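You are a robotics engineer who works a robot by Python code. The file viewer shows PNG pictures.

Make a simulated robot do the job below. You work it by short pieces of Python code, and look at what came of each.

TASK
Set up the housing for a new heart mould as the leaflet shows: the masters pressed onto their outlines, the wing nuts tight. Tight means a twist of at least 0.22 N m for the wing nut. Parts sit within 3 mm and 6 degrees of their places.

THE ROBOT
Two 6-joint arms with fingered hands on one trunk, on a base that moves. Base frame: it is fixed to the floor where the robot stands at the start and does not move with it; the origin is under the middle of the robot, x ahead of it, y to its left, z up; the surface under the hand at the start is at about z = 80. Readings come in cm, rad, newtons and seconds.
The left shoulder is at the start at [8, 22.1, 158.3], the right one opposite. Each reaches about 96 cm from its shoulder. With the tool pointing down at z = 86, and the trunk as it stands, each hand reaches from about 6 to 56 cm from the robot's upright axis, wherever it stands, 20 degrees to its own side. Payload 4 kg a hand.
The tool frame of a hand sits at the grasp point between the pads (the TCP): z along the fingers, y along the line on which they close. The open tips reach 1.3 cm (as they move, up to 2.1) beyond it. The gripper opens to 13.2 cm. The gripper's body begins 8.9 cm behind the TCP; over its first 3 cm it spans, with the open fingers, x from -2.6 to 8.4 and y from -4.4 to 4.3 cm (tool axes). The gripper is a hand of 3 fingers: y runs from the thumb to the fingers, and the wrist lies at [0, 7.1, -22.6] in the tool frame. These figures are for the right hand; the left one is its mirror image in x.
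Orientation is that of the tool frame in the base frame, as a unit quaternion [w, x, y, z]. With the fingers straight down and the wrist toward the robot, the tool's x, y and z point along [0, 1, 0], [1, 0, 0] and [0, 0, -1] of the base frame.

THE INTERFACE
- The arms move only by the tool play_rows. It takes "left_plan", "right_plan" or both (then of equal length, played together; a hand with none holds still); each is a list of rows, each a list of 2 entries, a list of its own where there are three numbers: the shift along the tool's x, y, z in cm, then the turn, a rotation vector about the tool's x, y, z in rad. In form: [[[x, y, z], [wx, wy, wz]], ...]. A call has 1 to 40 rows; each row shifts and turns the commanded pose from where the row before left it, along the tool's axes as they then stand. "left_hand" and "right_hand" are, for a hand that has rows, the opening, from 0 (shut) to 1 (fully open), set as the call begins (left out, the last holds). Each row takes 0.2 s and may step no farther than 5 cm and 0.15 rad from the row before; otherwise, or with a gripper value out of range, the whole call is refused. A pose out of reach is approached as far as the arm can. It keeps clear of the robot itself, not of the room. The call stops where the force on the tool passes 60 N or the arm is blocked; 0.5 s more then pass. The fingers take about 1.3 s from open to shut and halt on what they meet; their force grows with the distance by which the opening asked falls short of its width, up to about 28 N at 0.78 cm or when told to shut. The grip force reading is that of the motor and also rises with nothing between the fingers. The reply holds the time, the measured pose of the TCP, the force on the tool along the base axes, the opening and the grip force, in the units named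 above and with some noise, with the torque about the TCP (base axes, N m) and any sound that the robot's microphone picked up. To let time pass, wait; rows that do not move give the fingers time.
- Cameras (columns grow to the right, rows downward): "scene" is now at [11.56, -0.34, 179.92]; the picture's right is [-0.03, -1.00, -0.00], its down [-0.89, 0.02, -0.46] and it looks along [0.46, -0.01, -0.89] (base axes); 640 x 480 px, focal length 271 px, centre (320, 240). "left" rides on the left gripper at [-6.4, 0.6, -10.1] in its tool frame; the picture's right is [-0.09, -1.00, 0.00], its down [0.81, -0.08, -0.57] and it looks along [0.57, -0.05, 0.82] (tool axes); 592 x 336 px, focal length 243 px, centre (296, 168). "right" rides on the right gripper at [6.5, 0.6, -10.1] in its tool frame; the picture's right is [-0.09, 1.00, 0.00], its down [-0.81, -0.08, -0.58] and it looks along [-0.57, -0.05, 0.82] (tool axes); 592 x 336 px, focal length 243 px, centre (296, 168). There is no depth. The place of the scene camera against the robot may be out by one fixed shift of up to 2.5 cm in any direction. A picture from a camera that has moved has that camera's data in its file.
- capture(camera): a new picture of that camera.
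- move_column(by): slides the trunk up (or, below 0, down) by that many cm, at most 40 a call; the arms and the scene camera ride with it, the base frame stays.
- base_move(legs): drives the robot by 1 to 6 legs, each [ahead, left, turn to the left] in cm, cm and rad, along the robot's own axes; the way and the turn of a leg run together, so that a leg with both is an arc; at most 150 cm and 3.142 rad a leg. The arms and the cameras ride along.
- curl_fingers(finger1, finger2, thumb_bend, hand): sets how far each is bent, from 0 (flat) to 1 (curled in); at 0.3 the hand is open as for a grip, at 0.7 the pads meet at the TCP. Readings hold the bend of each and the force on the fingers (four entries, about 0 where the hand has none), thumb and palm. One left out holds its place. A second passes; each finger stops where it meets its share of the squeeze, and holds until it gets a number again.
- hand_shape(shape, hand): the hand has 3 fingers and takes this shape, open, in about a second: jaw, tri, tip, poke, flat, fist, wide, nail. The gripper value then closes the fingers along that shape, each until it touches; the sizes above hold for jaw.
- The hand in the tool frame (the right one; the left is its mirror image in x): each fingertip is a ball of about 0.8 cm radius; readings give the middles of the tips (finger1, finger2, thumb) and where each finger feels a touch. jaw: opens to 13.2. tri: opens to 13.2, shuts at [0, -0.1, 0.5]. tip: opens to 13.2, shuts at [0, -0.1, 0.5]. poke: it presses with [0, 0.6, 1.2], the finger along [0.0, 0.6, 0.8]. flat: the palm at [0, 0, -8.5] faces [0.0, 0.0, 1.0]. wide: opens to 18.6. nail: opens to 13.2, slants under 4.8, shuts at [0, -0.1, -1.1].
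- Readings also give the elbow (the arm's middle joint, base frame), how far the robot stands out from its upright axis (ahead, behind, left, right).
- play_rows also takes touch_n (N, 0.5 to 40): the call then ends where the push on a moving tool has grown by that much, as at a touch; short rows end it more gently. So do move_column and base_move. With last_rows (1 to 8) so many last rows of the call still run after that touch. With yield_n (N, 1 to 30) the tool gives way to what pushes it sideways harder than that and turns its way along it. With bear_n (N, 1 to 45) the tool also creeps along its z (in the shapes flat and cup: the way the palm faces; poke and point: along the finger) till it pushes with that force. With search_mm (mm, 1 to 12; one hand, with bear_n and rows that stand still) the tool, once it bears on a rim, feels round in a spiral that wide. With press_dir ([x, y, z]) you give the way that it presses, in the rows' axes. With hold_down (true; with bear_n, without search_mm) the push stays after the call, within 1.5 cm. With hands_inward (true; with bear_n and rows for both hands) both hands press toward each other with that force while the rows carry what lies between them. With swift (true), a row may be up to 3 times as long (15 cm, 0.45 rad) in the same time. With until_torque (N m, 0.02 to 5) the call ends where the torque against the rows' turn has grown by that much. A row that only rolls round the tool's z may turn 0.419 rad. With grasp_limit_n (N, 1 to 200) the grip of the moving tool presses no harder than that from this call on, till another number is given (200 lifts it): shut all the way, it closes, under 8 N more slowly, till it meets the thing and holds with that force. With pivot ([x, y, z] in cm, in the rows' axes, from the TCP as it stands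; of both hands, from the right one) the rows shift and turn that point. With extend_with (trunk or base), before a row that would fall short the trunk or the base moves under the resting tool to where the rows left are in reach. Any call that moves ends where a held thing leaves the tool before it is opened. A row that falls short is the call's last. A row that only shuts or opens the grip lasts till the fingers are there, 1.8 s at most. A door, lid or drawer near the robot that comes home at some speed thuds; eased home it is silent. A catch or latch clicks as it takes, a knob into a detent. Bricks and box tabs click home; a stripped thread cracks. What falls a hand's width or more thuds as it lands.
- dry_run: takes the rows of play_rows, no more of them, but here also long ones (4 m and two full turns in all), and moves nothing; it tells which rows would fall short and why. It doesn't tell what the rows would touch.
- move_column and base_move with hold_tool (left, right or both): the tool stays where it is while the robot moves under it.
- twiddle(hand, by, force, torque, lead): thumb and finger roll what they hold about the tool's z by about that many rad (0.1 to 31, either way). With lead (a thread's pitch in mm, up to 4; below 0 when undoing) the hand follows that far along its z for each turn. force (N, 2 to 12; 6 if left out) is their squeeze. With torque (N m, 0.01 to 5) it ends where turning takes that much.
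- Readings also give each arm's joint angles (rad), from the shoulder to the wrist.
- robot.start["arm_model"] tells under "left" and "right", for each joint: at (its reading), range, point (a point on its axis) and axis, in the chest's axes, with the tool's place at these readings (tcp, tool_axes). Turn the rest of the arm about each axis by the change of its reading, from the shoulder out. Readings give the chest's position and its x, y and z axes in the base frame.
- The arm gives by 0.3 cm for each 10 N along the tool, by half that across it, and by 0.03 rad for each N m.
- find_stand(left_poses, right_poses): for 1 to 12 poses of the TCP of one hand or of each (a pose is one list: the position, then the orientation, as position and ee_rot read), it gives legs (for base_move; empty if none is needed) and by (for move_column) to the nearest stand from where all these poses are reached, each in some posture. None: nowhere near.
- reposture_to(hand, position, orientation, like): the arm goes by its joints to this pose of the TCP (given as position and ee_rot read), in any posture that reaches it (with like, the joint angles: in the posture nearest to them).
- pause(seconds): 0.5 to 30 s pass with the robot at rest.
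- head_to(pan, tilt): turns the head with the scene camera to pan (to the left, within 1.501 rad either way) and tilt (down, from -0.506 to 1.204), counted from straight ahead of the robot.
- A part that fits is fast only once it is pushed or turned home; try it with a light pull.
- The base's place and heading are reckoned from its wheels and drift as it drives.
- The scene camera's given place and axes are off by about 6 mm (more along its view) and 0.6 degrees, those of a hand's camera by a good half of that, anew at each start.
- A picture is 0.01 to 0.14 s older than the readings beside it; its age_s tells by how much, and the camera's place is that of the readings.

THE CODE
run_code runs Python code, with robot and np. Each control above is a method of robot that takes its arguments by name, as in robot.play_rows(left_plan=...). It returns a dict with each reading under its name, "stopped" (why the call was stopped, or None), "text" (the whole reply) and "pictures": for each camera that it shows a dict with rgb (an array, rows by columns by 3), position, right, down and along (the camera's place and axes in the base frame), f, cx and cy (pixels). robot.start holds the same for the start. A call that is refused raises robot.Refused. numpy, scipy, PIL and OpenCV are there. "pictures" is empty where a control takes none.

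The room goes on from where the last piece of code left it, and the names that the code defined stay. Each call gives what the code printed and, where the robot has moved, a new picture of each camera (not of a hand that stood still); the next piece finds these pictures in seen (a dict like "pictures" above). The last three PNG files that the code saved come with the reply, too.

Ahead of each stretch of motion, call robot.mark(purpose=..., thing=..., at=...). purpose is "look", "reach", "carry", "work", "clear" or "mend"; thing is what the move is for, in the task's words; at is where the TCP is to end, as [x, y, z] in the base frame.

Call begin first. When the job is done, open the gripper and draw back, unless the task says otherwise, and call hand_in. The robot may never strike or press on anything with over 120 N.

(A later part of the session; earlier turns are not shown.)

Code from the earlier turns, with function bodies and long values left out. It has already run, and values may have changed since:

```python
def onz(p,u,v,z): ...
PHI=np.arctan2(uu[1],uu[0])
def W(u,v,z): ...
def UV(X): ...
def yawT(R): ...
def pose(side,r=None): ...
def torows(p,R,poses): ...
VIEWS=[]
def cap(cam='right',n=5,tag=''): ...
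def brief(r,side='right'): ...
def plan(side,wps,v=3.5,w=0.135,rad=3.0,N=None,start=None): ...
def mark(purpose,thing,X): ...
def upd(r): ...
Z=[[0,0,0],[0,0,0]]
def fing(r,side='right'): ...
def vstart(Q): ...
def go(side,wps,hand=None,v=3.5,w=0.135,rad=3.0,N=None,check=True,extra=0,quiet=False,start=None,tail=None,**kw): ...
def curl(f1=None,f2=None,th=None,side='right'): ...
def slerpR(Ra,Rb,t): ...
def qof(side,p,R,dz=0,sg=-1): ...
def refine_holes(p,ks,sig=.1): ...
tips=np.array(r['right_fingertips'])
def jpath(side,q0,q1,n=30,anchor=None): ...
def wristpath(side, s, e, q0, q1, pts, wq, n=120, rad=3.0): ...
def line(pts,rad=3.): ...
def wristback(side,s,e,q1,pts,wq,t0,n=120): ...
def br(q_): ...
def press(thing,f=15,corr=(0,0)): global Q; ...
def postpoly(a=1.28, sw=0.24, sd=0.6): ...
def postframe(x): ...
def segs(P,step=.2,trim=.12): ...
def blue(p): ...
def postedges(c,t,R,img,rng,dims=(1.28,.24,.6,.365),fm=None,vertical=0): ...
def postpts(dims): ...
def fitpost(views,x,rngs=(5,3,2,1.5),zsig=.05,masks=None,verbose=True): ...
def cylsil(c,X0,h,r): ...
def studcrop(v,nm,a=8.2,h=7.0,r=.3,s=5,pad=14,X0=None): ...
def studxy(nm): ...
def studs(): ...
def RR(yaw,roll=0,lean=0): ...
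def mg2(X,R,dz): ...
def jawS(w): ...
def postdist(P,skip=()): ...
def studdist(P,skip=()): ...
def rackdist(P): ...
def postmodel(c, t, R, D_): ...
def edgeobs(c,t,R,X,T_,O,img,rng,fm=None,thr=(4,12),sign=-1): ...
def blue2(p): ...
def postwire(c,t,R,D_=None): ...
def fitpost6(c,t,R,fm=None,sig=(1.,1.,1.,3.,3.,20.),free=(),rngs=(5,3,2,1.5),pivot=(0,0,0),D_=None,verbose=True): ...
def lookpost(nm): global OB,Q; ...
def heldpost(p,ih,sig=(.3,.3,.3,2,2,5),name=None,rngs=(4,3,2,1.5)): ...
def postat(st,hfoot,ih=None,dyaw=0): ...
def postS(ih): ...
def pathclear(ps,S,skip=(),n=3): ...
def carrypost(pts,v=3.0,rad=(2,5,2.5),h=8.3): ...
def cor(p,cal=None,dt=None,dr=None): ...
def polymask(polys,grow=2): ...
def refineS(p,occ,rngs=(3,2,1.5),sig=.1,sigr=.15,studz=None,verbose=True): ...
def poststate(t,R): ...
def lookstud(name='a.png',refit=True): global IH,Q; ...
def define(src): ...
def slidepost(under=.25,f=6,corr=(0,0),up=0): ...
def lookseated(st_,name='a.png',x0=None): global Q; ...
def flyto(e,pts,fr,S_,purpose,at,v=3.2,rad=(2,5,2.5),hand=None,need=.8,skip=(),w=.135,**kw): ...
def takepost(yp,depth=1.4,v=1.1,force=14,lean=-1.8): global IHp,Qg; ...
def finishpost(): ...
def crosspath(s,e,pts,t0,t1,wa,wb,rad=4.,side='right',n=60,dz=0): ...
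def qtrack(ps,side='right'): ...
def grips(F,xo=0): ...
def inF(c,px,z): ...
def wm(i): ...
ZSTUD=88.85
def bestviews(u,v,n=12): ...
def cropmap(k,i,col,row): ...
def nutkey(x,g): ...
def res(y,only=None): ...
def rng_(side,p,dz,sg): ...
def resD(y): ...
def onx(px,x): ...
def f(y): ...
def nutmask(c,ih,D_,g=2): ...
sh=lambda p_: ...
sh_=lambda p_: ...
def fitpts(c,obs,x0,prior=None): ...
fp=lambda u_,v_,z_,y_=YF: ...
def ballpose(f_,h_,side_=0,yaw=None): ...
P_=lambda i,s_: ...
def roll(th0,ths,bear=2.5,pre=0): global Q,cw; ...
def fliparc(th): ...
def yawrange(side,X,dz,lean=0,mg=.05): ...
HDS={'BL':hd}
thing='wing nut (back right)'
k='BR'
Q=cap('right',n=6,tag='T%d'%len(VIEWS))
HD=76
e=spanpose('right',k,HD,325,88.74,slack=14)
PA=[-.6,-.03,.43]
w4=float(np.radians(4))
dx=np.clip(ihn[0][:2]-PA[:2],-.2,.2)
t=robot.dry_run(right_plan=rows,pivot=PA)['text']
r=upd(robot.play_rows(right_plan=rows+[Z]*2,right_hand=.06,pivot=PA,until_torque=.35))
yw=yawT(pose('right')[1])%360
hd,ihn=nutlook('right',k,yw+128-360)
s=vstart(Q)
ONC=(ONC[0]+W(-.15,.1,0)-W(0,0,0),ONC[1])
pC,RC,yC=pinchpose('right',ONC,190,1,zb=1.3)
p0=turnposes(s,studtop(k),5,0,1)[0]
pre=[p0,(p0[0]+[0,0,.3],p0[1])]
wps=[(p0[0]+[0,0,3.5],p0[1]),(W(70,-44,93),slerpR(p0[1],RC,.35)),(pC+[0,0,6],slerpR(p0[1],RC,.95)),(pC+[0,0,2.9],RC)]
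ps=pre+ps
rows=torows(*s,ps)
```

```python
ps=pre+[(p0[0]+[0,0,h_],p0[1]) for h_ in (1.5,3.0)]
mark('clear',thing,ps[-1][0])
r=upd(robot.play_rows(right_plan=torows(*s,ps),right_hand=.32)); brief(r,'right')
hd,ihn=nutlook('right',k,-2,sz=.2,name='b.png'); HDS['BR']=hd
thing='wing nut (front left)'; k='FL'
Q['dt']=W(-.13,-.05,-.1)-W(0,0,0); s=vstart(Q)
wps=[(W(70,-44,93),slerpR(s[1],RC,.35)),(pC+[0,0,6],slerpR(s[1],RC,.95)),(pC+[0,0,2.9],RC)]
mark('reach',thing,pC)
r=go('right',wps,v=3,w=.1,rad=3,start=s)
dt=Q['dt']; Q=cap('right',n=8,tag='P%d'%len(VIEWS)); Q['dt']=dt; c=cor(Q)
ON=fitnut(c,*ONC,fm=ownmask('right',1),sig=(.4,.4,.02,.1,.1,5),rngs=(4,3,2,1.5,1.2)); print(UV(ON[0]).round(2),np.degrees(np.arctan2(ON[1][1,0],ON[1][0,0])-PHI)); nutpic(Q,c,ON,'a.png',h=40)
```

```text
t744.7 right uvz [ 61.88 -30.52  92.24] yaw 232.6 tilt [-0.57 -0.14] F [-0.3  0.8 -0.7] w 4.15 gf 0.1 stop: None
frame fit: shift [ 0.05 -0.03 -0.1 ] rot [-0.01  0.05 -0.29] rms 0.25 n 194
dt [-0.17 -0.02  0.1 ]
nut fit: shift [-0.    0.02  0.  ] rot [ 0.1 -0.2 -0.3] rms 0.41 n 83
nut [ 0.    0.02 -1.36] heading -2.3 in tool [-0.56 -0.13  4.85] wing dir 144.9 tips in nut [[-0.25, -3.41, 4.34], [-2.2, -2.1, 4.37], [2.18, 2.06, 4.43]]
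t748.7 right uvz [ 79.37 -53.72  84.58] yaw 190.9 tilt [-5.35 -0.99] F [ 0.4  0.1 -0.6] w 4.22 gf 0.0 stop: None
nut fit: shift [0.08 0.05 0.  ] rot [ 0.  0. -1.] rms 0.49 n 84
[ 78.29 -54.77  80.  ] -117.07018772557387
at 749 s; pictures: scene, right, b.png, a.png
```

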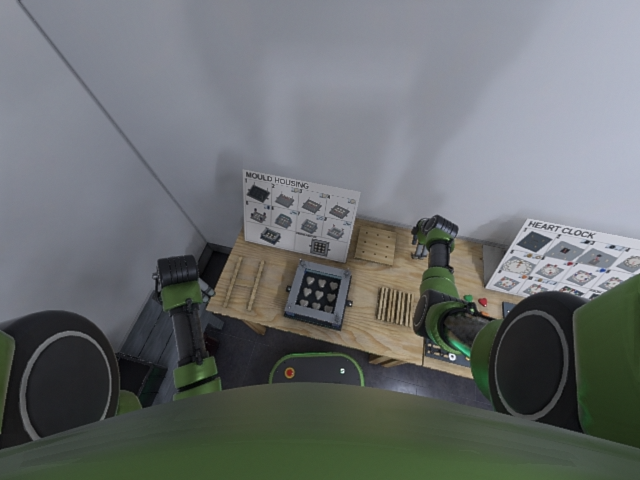

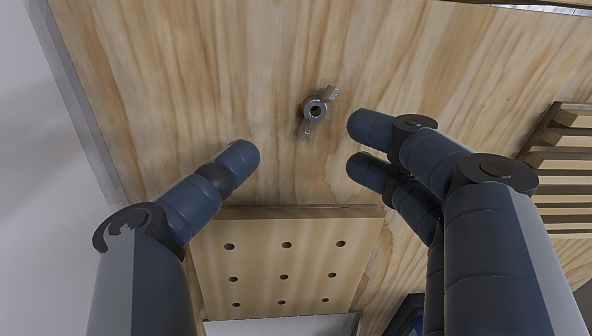

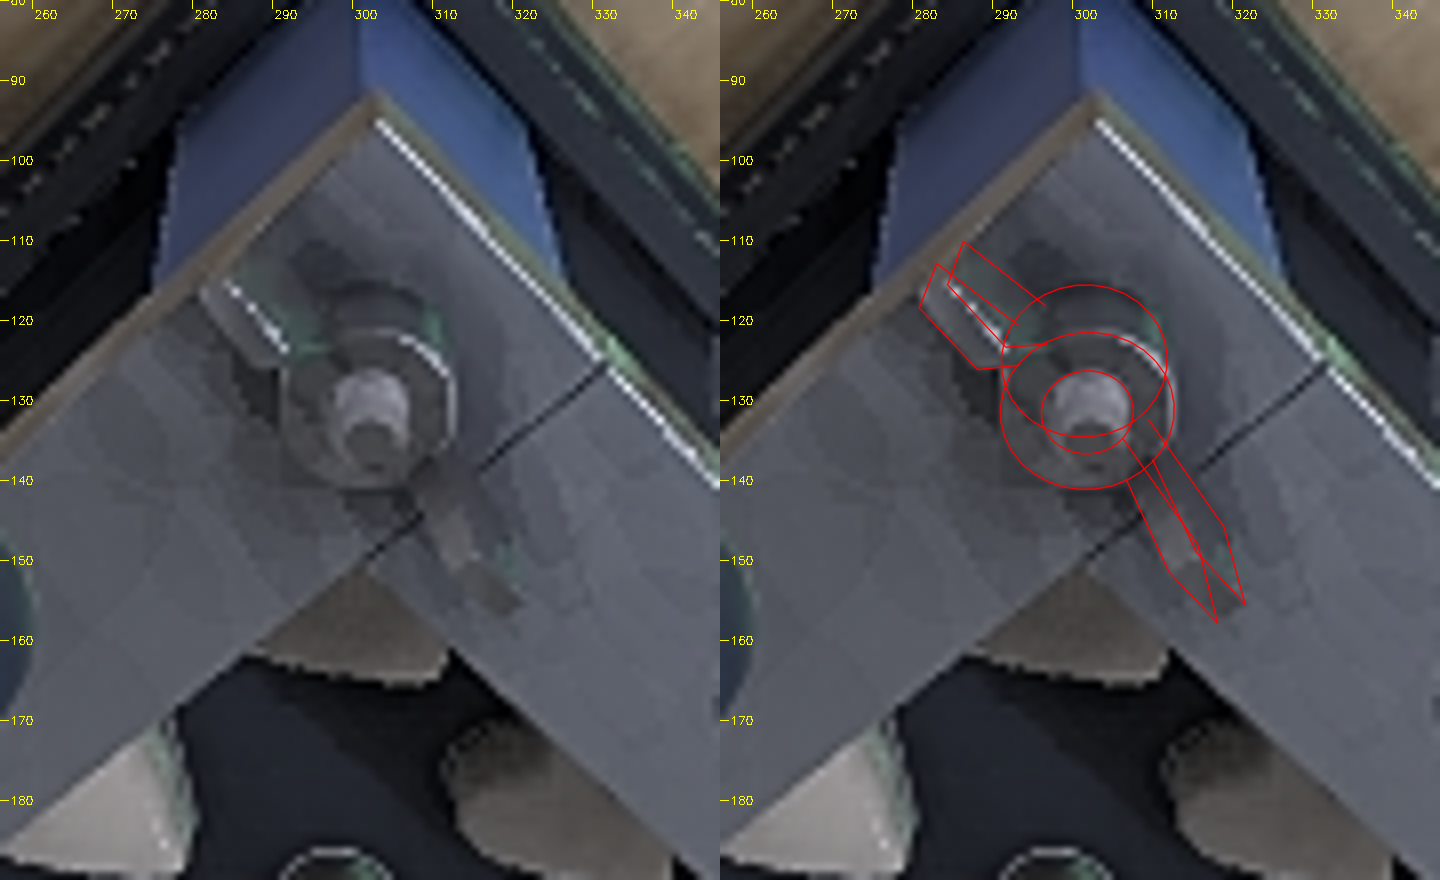

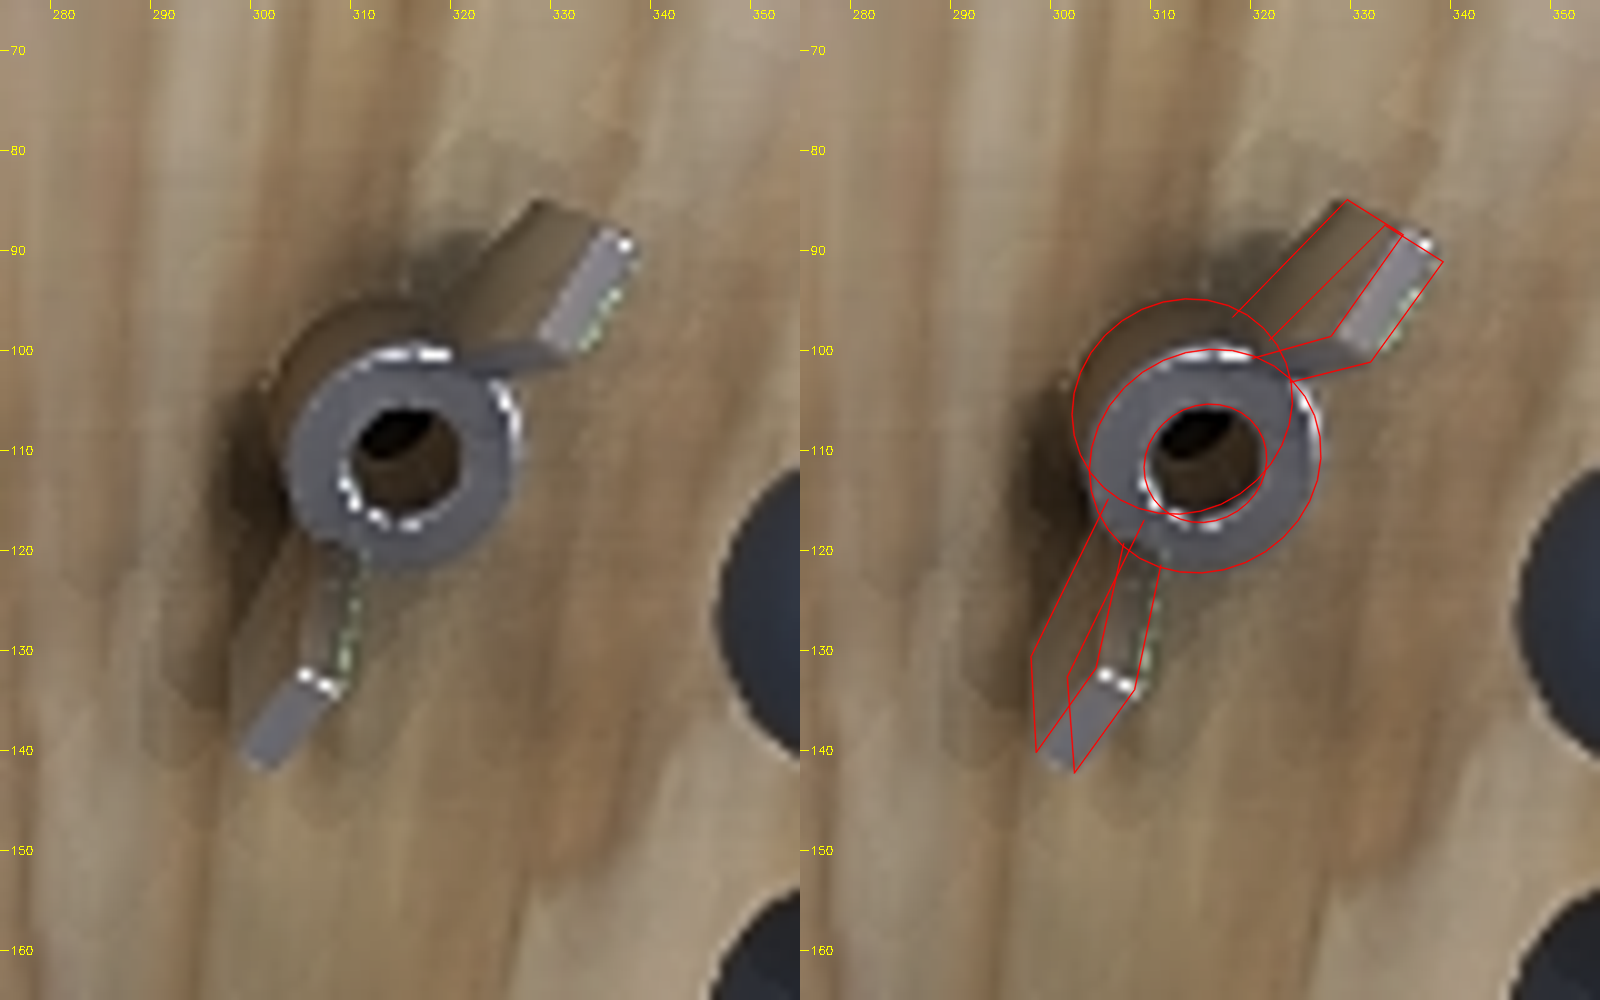

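```python
r,ih=downpinch('right',ON,190,1,zb=1.27)
```

```text
t749.7 right uvz [ 79.34 -53.77  84.59] yaw 190.9 tilt [-5.35 -0.98] F [0.  0.1 0.2] w 2.95 gf 0.1 stop: None
   > left_mean force: [-0.01, 0.04, -0.05]
   > right_mean force: [0.1, 0.05, -0.03]
   tips [[1.2, 2.85, 0.48], [-1.31, 1.31, 0.51], [0.0, -1.33, 0.41]] ff [0.0, 0.0, 0.0, 0.0, 0.1, 0.0] T [-0.03, 0.01, -0.01]
   bend [0.57, 0.67, 0.67]
nut fit: shift [-0.01  0.01  0.01] rot [0.  0.  0.2] rms 0.44 n 84
t751.7 right uvz [ 79.11 -53.93  81.78] yaw 189.3 tilt [-5.5  -0.83] F [0.  0.4 0.6] w 2.95 gf 0.0 stop: None
   tips [[1.2, 2.85, 0.48], [-1.31, 1.31, 0.51], [0.0, -1.33, 0.41]] ff [0.1, 0.0, 0.0, 0.0, 0.0, 0.0] T [0.0, -0.01, -0.01]
planned [0.51 0.66 1.62]
nut fit: shift [0.16 0.11 0.09] rot [0.  0.  0.6] rms 0.46 n 84
   base in tool [0.7  0.67 1.53] turn [  5.4   1.8 -35.8] tips in nut [[1.61, -1.38, 1.26], [-1.32, -1.61, 1.08], [-1.8, 1.29, 0.92]]
at 752 s; pictures: scene, right, a.png
```

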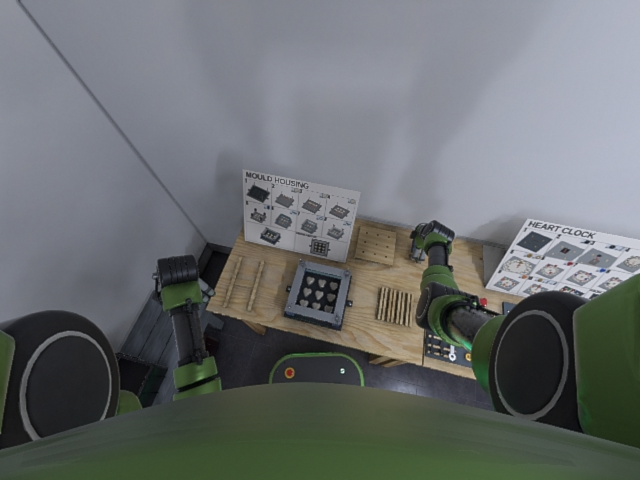

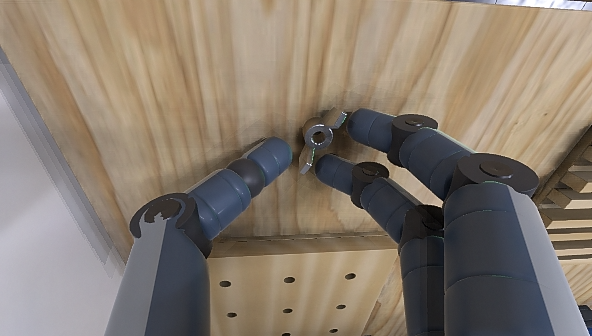

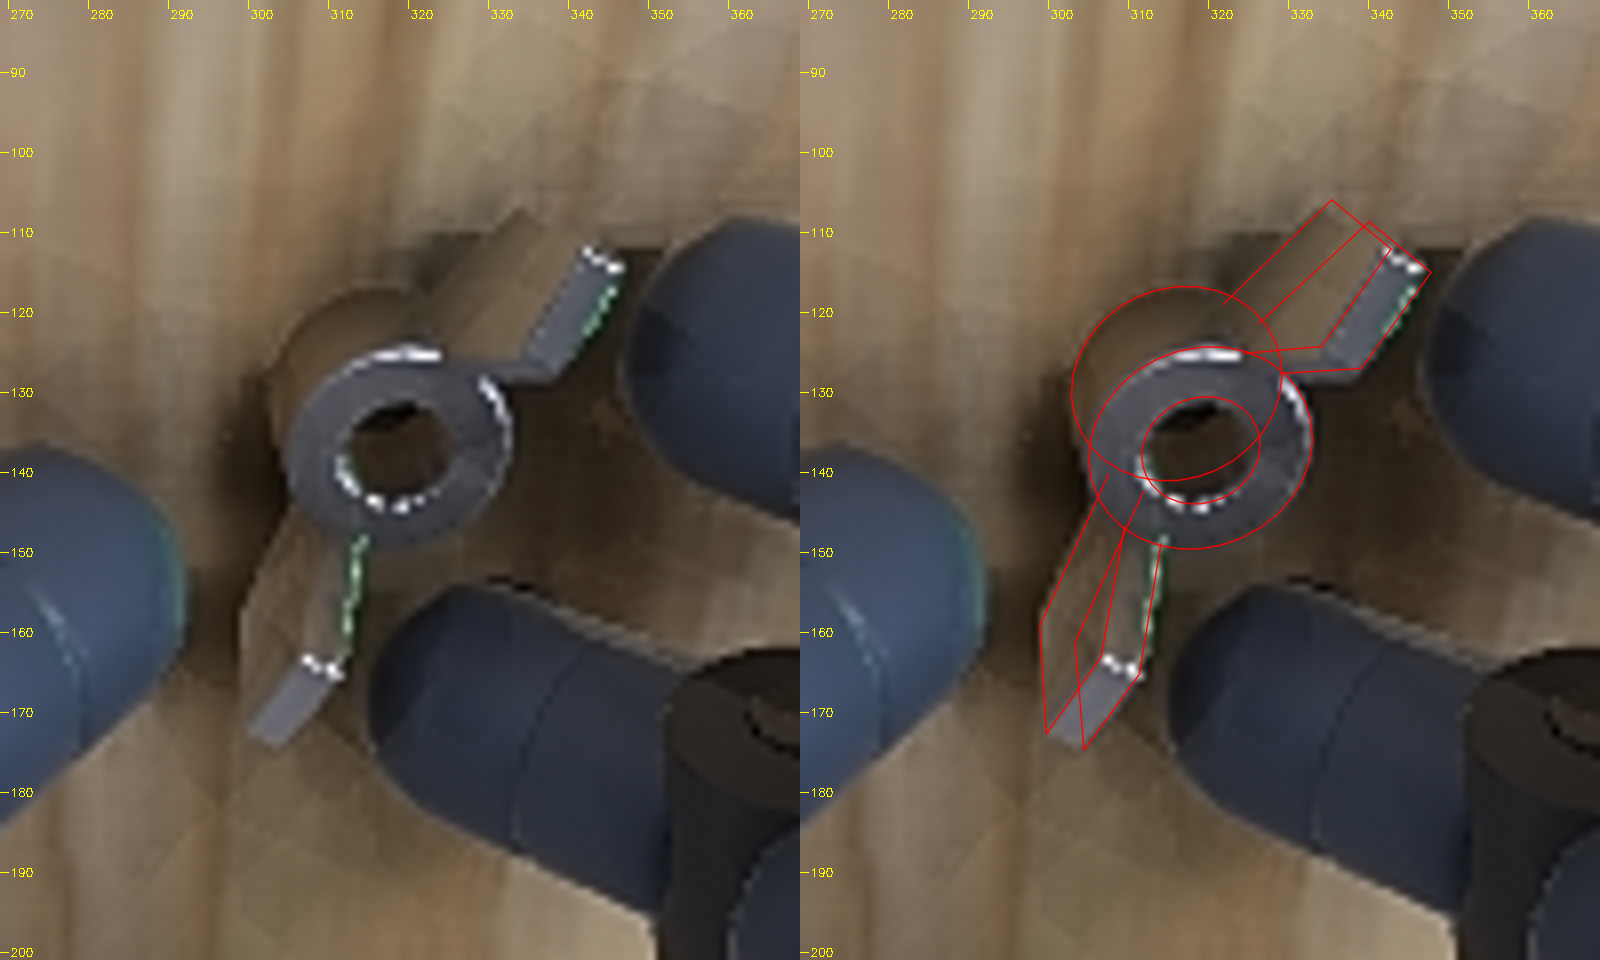

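```python
dt=Q['dt']
r=upd(robot.play_rows(right_plan=[[[.1,-.04,.04],[0,0,0]]],touch_n=2.5)); brief(r,'right'); fing(r,'right')
ih=heldnut('right',(np.array([.52,.7,1.66]),ih[1]),sig=(.3,.3,.02,.5,.5,3),name='b.png'); Q['dt']=dt
if r['right_finger forces'][4]<.35 and abs(ih[0][0]-.52)<.1 and abs(ih[0][1]-.69)<.12:
    r=curl(f1=.607,f2=.732,th=.735,side='right'); t_pinch=tips('right')
    ih=heldnut('right',ih,sig=(.3,.3,.03,3,3,5)); Q['dt']=dt; print(ih[1][:,2].round(3))
```

```text
t752.2 right uvz [ 79.12 -54.05  81.58] yaw 189.3 tilt [-5.62 -0.8 ] F [1.  0.7 0.6] w 2.94 gf 0.0 stop: None
   > right_touch: [-, -, [0.15, -1.46, 1.49]]
   tips [[1.2, 2.85, 0.48], [-1.31, 1.31, 0.51], [0.0, -1.33, 0.41]] ff [0.1, 0.0, 0.0, 0.0, 0.6, 0.1] T [0.03, -0.01, -0.04]
nut fit: shift [-0.04 -0.    0.02] rot [0.1 0.4 0.1] rms 0.53 n 83
   base in tool [0.48 0.68 1.64] turn [  5.7   2.1 -35.7] tips in nut [[1.77, -1.24, 1.38], [-1.16, -1.47, 1.18], [-1.63, 1.44, 1.01]]
at 752 s; pictures: scene, b.png
```

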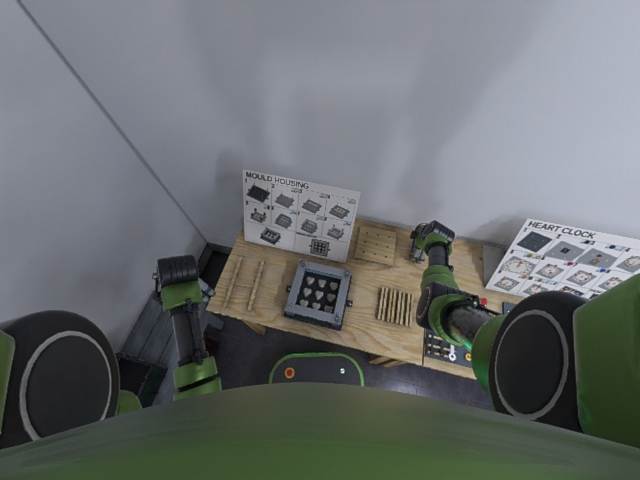

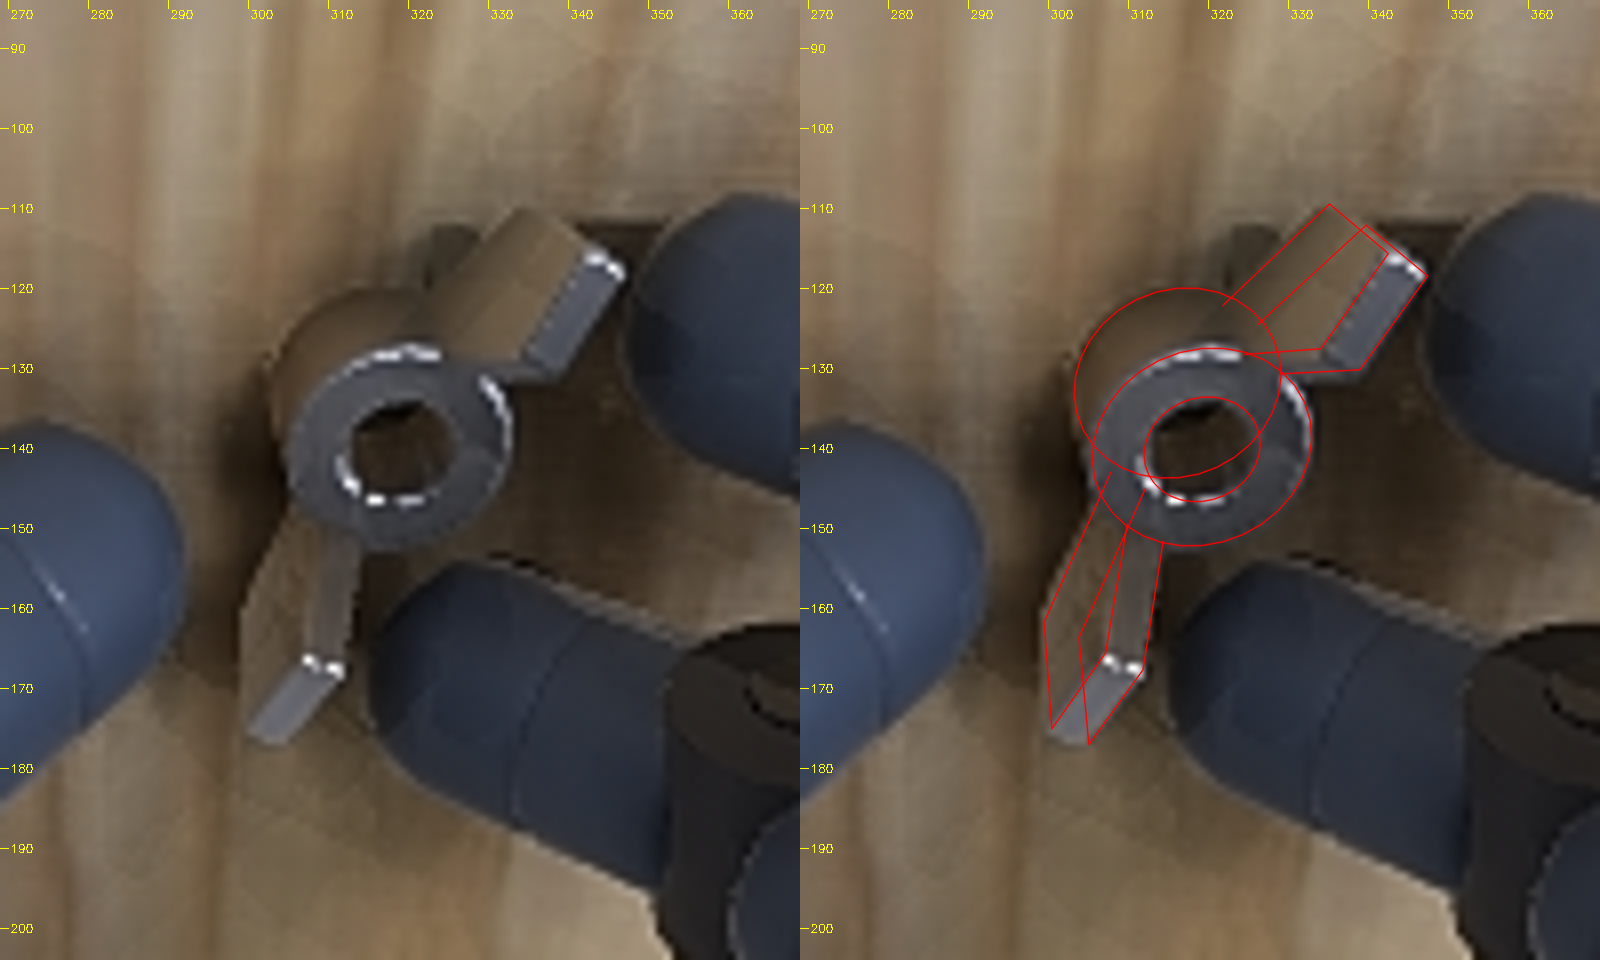

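```python
r=upd(robot.play_rows(right_plan=[[[-.02,-.02,-.07],[0,0,0]]])); brief(r,'right'); fing(r,'right')
ih=heldnut('right',(np.array([.5,.7,1.69]),ih[1]),sig=(.3,.3,.02,.5,.5,3),name='b.png'); Q['dt']=dt
if r['right_finger forces'][4]<.35 and abs(ih[0][0]-.52)<.1 and abs(ih[0][1]-.69)<.12:
    r=curl(f1=.607,f2=.732,th=.735,side='right'); t_pinch=tips('right')
    ih=heldnut('right',ih,sig=(.3,.3,.03,3,3,5)); Q['dt']=dt; print(ih[1][:,2].round(3))
```

```text
t752.8 right uvz [ 79.18 -54.08  81.57] yaw 189.3 tilt [-5.53 -0.74] F [-0.3 -0.3 -0.5] w 2.87 gf 0.1 stop: None
   tips [[1.2, 2.85, 0.48], [-1.31, 1.31, 0.51], [0.05, -1.24, 0.42]] ff [0.0, 0.1, 0.1, 0.1, 0.0, 0.0] T [0.0, 0.0, -0.01]
nut fit: shift [-0.05 -0.06  0.02] rot [ 0.2  0.3 -0.5] rms 0.55 n 83
   base in tool [0.42 0.72 1.67] turn [  5.9   2.4 -36.2] tips in nut [[1.79, -1.15, 1.42], [-1.13, -1.4, 1.2], [-1.54, 1.46, 1.03]]
t753.9 right uvz [ 79.2  -54.07  81.58] yaw 189.3 tilt [-5.51 -0.75] F [-0.   0.3  0.4] w 1.72 gf 8.6 stop: None
   > left_mean force: [0.03, 0.18, -0.12]
   > right_mean force: [0.11, -0.01, 0.06]
   > right_touch: [[1.61, 2.02, 0.53], [-0.8, 0.08, 0.31], [-0.35, 0.16, 0.31]]
   tips [[1.25, 2.55, 0.59], [-1.24, 0.57, 0.26], [0.02, -0.47, 0.31]] ff [1.2, 7.6, 0.0, 0.0, 8.7, 0.1] T [0.0, 0.03, -0.01]
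   bend [0.59, 0.71, 0.72]
nut fit: shift [ 0.01 -0.03  0.01] rot [2.5 2.  0.5] rms 0.48 n 55
   base in tool [0.41 0.7  1.65] turn [  9.    3.4 -35.7] tips in nut [[1.63, -0.86, 1.36], [-1.56, -0.69, 1.34], [-1.13, 0.88, 1.13]]
[ 0.009  0.164 -0.986]
at 754 s; pictures: scene, right, b.png, a.png
```

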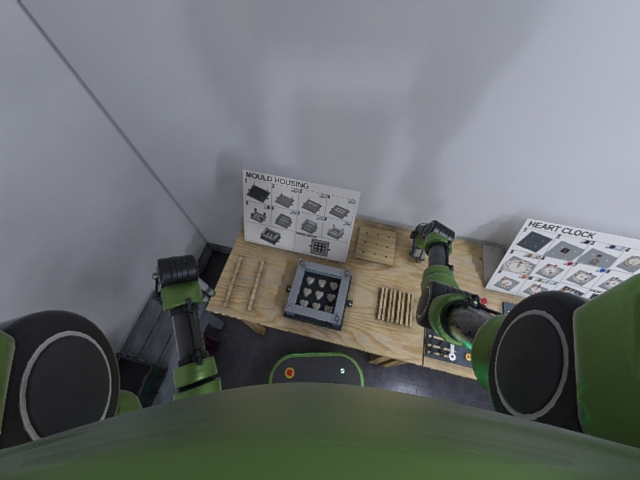

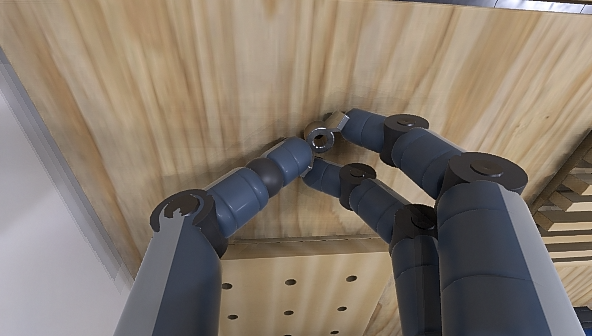

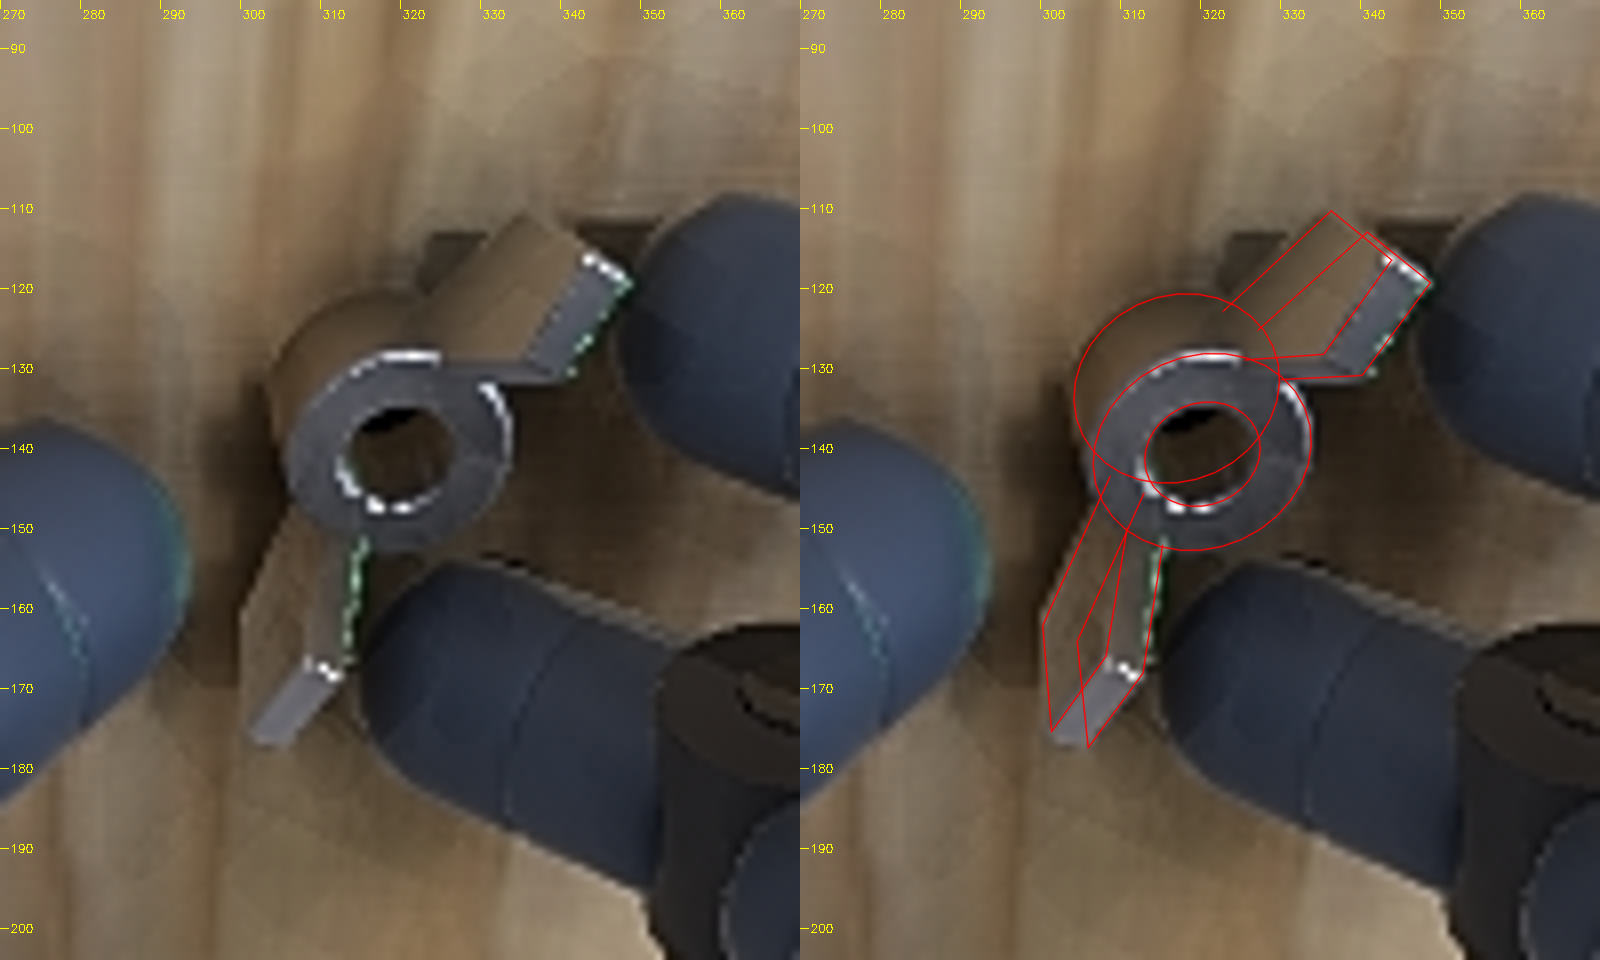

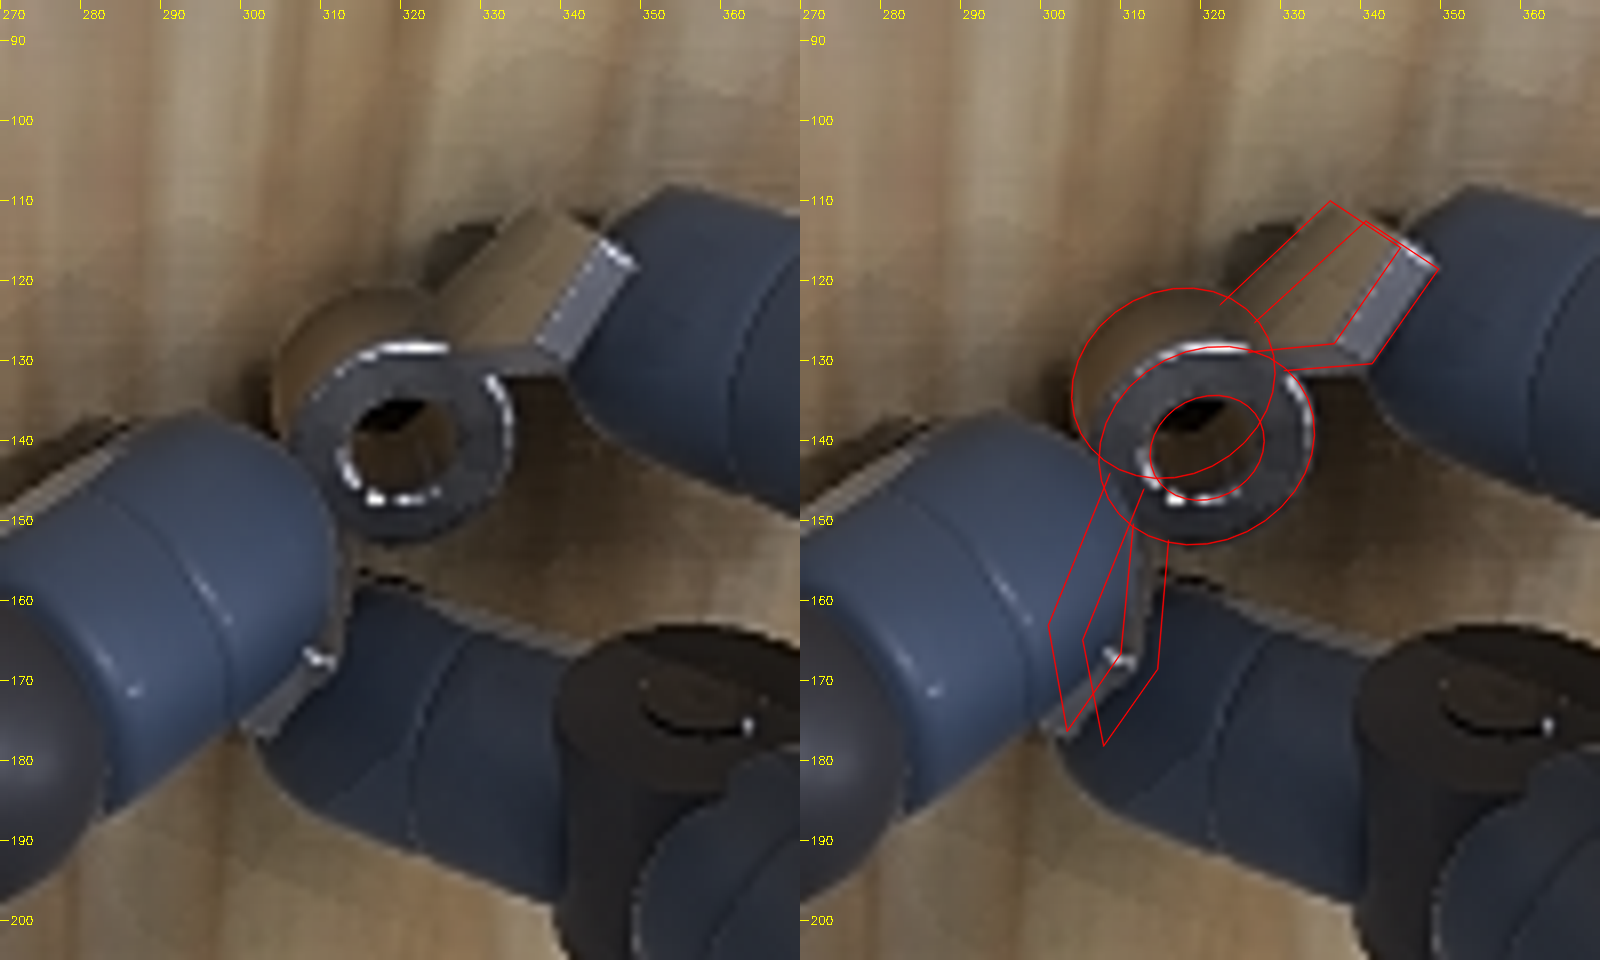

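```python
ih=ihnom(1,(.43,.7,1.65),(0,.17,-1),al=37)
s=vstart(Q); pT,RT_=nuttool(studtop(k)+[0,0,2.1],345,ih)
Rm=lambda t: RR(189.3+(345-189.3)*t,0,-5.5-4*t)
wps=[(s[0]+[0,0,4],s[1]),(W(73,-47.5,92.5),Rm(.2)),(W(62,-35,93.4),Rm(.5)),(W(51,-22.5,93.4),Rm(.82)),(pT+[0,0,.6],RT_),(pT,RT_)]
_,ps,rows=plan('right',wps,v=3,w=.125,rad=3,start=s); SR2=jawS(1.5)
print(len(rows),houseclear([s]+ps,SR2),pathclear([s]+ps,SR2)); print(qtrack(ps).round(2)[::2]); print([UV(p+R@ih[0]).round(1).tolist() for p,R in ps])
print(robot.dry_run(right_plan=rows)['text'][:200])
```

```text
25 [24.1, 23.7, 22.4, 20.9, 19.4, 17.8, 16.0, 13.7, 11.3, 9.0, 7.0, 5.5, 4.8, 4.7, 4.7, 4.6, 4.6, 4.6, 4.6, 4.6, 4.5, 4.4, 4.3, 4.2, 3.8] [ 2.4  4.5  9.5 10.1]
[[ 0.4   0.31  0.    0.87  0.27 -0.62  2.69  0.31]
 [ 0.38  0.19  0.    1.19  0.31 -0.85  2.59  0.42]
 [ 0.33  0.1   0.    1.4   0.38 -1.04  2.41  0.59]
 [ 0.27  0.03  0.    1.53  0.44 -1.17  2.25  0.75]
 [ 0.18 -0.03  0.    1.61  0.49 -1.26  2.12  0.75]
 [ 0.08 -0.07  0.    1.67  0.52 -1.34  2.    0.67]
 [-0.04 -0.1   0.    1.71  0.54 -1.41  1.89  0.59]
 [-0.17 -0.12  0.    1.72  0.55 -1.48  1.79  0.53]
 [-0.31 -0.12  0.    1.72  0.55 -1.53  1.7   0.47]
 [-0.45 -0.1   0.    1.71  0.55 -1.59  1.61  0.42]
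 [-0.6  -0.06  0.    1.67  0.54 -1.64  1.53  0.37]
 [-0.75 -0.01  0.    1.61  0.53 -1.67  1.45  0.33]
 [-0.82  0.02  0.    1.55  0.52 -1.68  1.4   0.33]]
[[78.3, -54.7, 81.4], [77.8, -54.1, 84.1], [76.5, -52.8, 86.1], [75.3, -51.4, 87.6], [74.0, -50.0, 89.2], [72.7, -48.4, 90.4], [71.2, -46.7, 91.0], [69.7, -44.9, 91.2], [68.1, -43.0, 91.3], [66.6, -41.2, 91.5], [65.1, -39.3, 91.6], [63.6, -37.4, 91.7], [62.1, -35.5, 91.8], [60.6, -33.7, 91.9], [59.2, -31.9, 91.9], [57.7, -30.0, 91.9], [56.3, -28.2, 91.9], [54.8, -26.3, 91.9], [53.3, -24.5, 91.9], [51.7, -22.5, 91.8], [49.9, -20.4, 91.8], [48.1, -18.2, 91.7], [46.2, -16.0, 91.6], [44.9, -14.5, 91.5], [44.6, -14.1, 90.9]]
every row is in reach
right fingertips at the last pose, as now bent (base frame): [[48.3, -1.6, 92.3], [46.3, -4.0, 92.2], [45.2, -2.8, 92.0]]
at 754 s; pictures: scene
```

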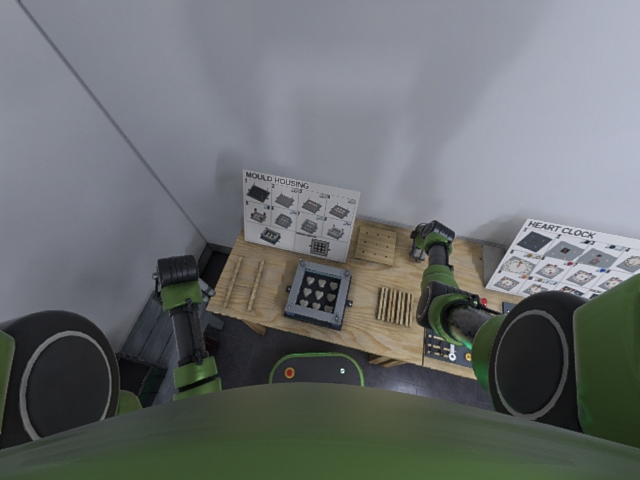

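```python
mark('carry',thing,pT)
r=upd(robot.play_rows(right_plan=rows)); brief(r,'right'); fing(r,'right')
Q['dt']=W(-.06,-.15,0)-W(0,0,0)
ih1,o=nutnow('right',ih,k,sig=(.1,.1,.02,4,4,3)); Qa=Q
```

```text
t759.9 right uvz [ 43.62 -14.1   92.39] yaw 345.0 tilt [ 9.58 -2.67] F [-0.5  0.1 -0.7] w 1.62 gf 10.1 stop: None
   > right_touch: [[1.64, 2.02, 0.49], [-0.77, 0.24, 0.33], [-0.44, 0.14, 0.26]]
   tips [[1.25, 2.53, 0.6], [-1.24, 0.57, 0.26], [0.04, -0.39, 0.2]] ff [1.3, 8.6, 0.0, 0.1, 9.7, 0.0] T [0.03, 0.0, 0.01]
sil fit: base [0.44 0.71 1.63] axis [ 0.035  0.175 -0.984] al 35.6 rms 0.29 n 84 {} sd [0.006 0.012 0.019 0.012 0.008 0.008]
frame fit: shift [ 0.12 -0.07 -0.05] rot [ 0.24 -0.1  -0.18] rms 0.33 n 174
dt [-0.19 -0.09  0.05]
nut base - stud top [-0.12  0.06  2.11] tilt [0.6 2. ] heading 38.7
at 760 s; pictures: scene, right, a.png
```

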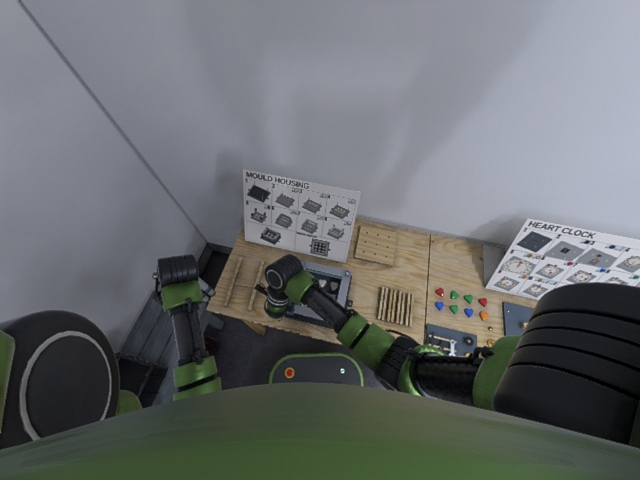

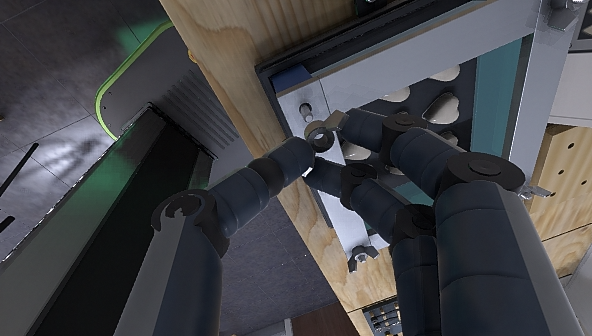

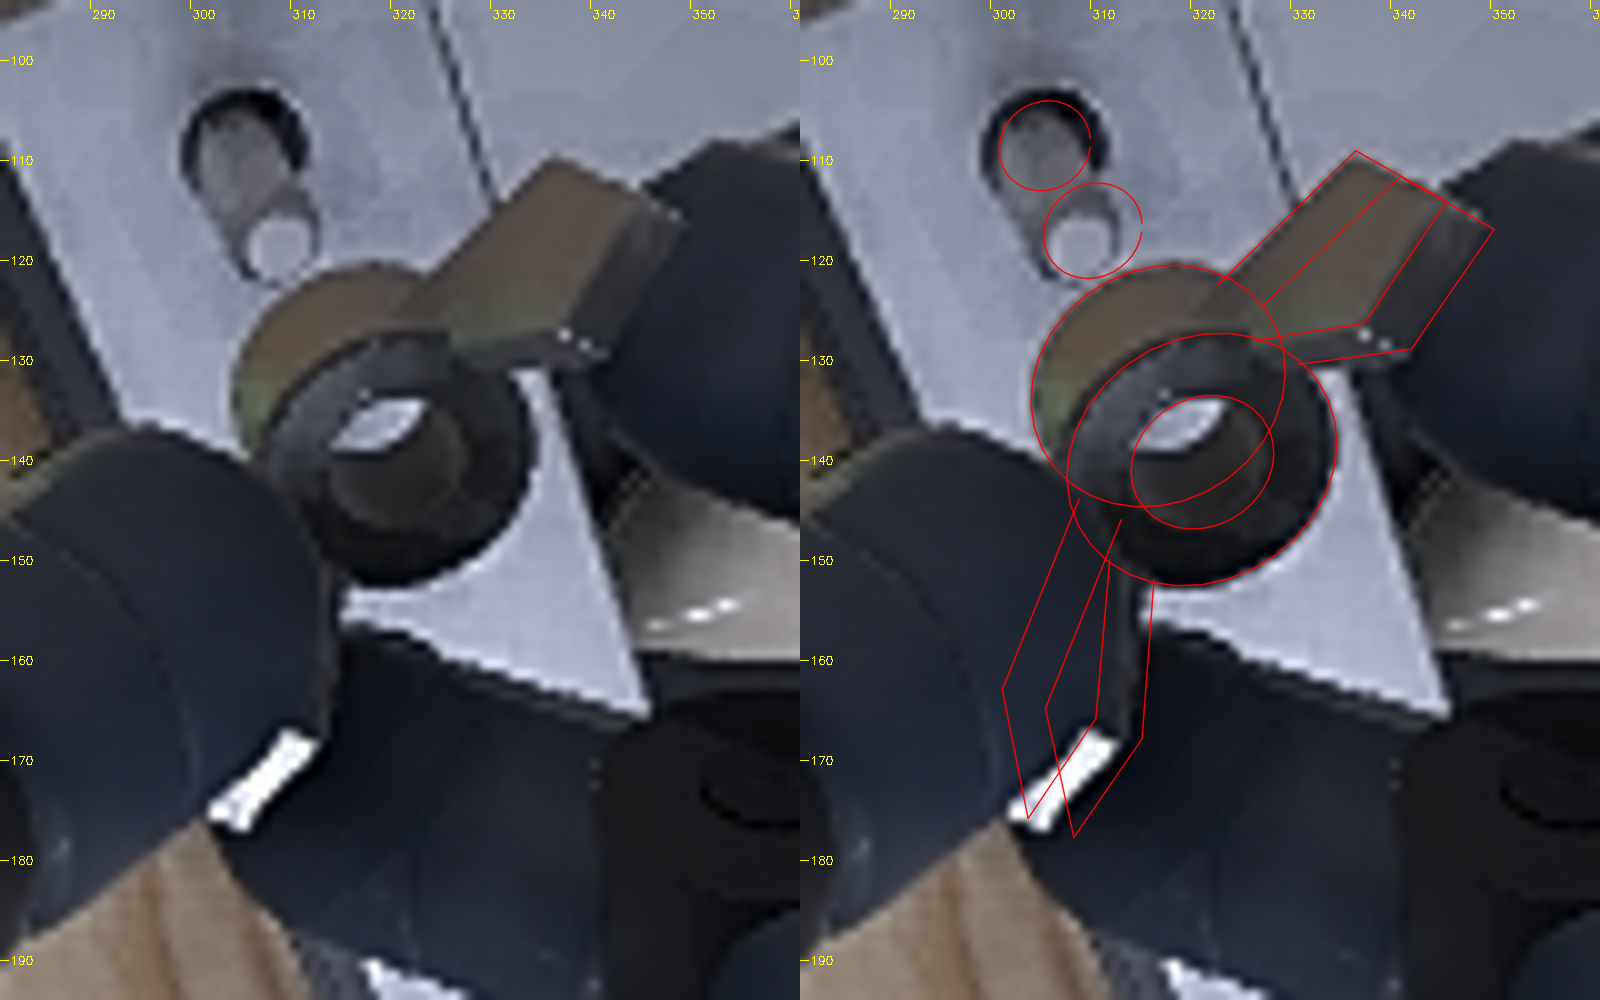

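```python
cw=cor(Q); X0=onz(cw,309.1,118.8,ZSTUD+.1); XT=tipdisc(cw,X0,ZSTUD+.1,name='c.png'); print('tip - studtop',UV(XT-studtop(k)).round(3))
assert np.linalg.norm(XT-X0)<.05
ih=ihnom(1,(.44,.71,1.63),(.025,.165,-.985),al=37)
s=vstart(Q); p1,R1=nuttool(XT+[0,0,.42],345,ih); n0=s[0]+s[1]@ih[0]; n1=p1+R1@ih[0]
ps=[]
for t,tr in ((.25,.4),(.55,.8),(.8,1),(.93,1),(1,1)):
    R_=slerpR(s[1],R1,tr); ps.append((n0+(n1-n0)*[tr,tr,t]-R_@ih[0],R_))
mark('carry',thing,p1-[0,0,1.4])
r=upd(robot.play_rows(right_plan=torows(*s,ps),touch_n=2.5)); brief(r,'right'); fing(r,'right')
ih1,o=nutnow('right',ih,k,sig=(.1,.1,.02,2,2,2)); print('nut - tip',UV(o[0]-XT).round(3))
Ia,Ib=cmp2(Qa,Q,k)
```

```text
tip px [309.44 119.32] r 0.216 n 28
tip - studtop [-0.103 -0.028  0.1  ]
t761.2 right uvz [ 43.6  -14.42  90.91] yaw 344.9 tilt [ 9.12 -1.28] F [-0.3 -0.3 -0.8] w 1.62 gf 9.6 stop: None
   > right_touch: [[1.59, 1.95, 0.48], [-0.8, 0.18, 0.34], [-0.37, 0.13, 0.32]]
   tips [[1.25, 2.53, 0.6], [-1.24, 0.57, 0.26], [0.04, -0.39, 0.2]] ff [1.3, 8.5, 0.1, 0.0, 9.8, 0.0] T [-0.01, 0.0, -0.01]
sil fit: base [0.46 0.71 1.6 ] axis [ 0.026  0.174 -0.984] al 35.7 rms 0.32 n 81 {} sd [0.006 0.012 0.019 0.012 0.009 0.008]
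frame fit: shift [-0.04 -0.01  0.03] rot [ 0.33 -0.22 -0.07] rms 0.36 n 173
dt [-0.16 -0.09  0.01]
nut base - stud top [-0.11 -0.21  0.6 ] tilt [0.9 0.1] heading 38.9
nut - tip [-0.012 -0.183  0.504]
at 761 s; pictures: scene, right, c.png, a.png, b.png
```

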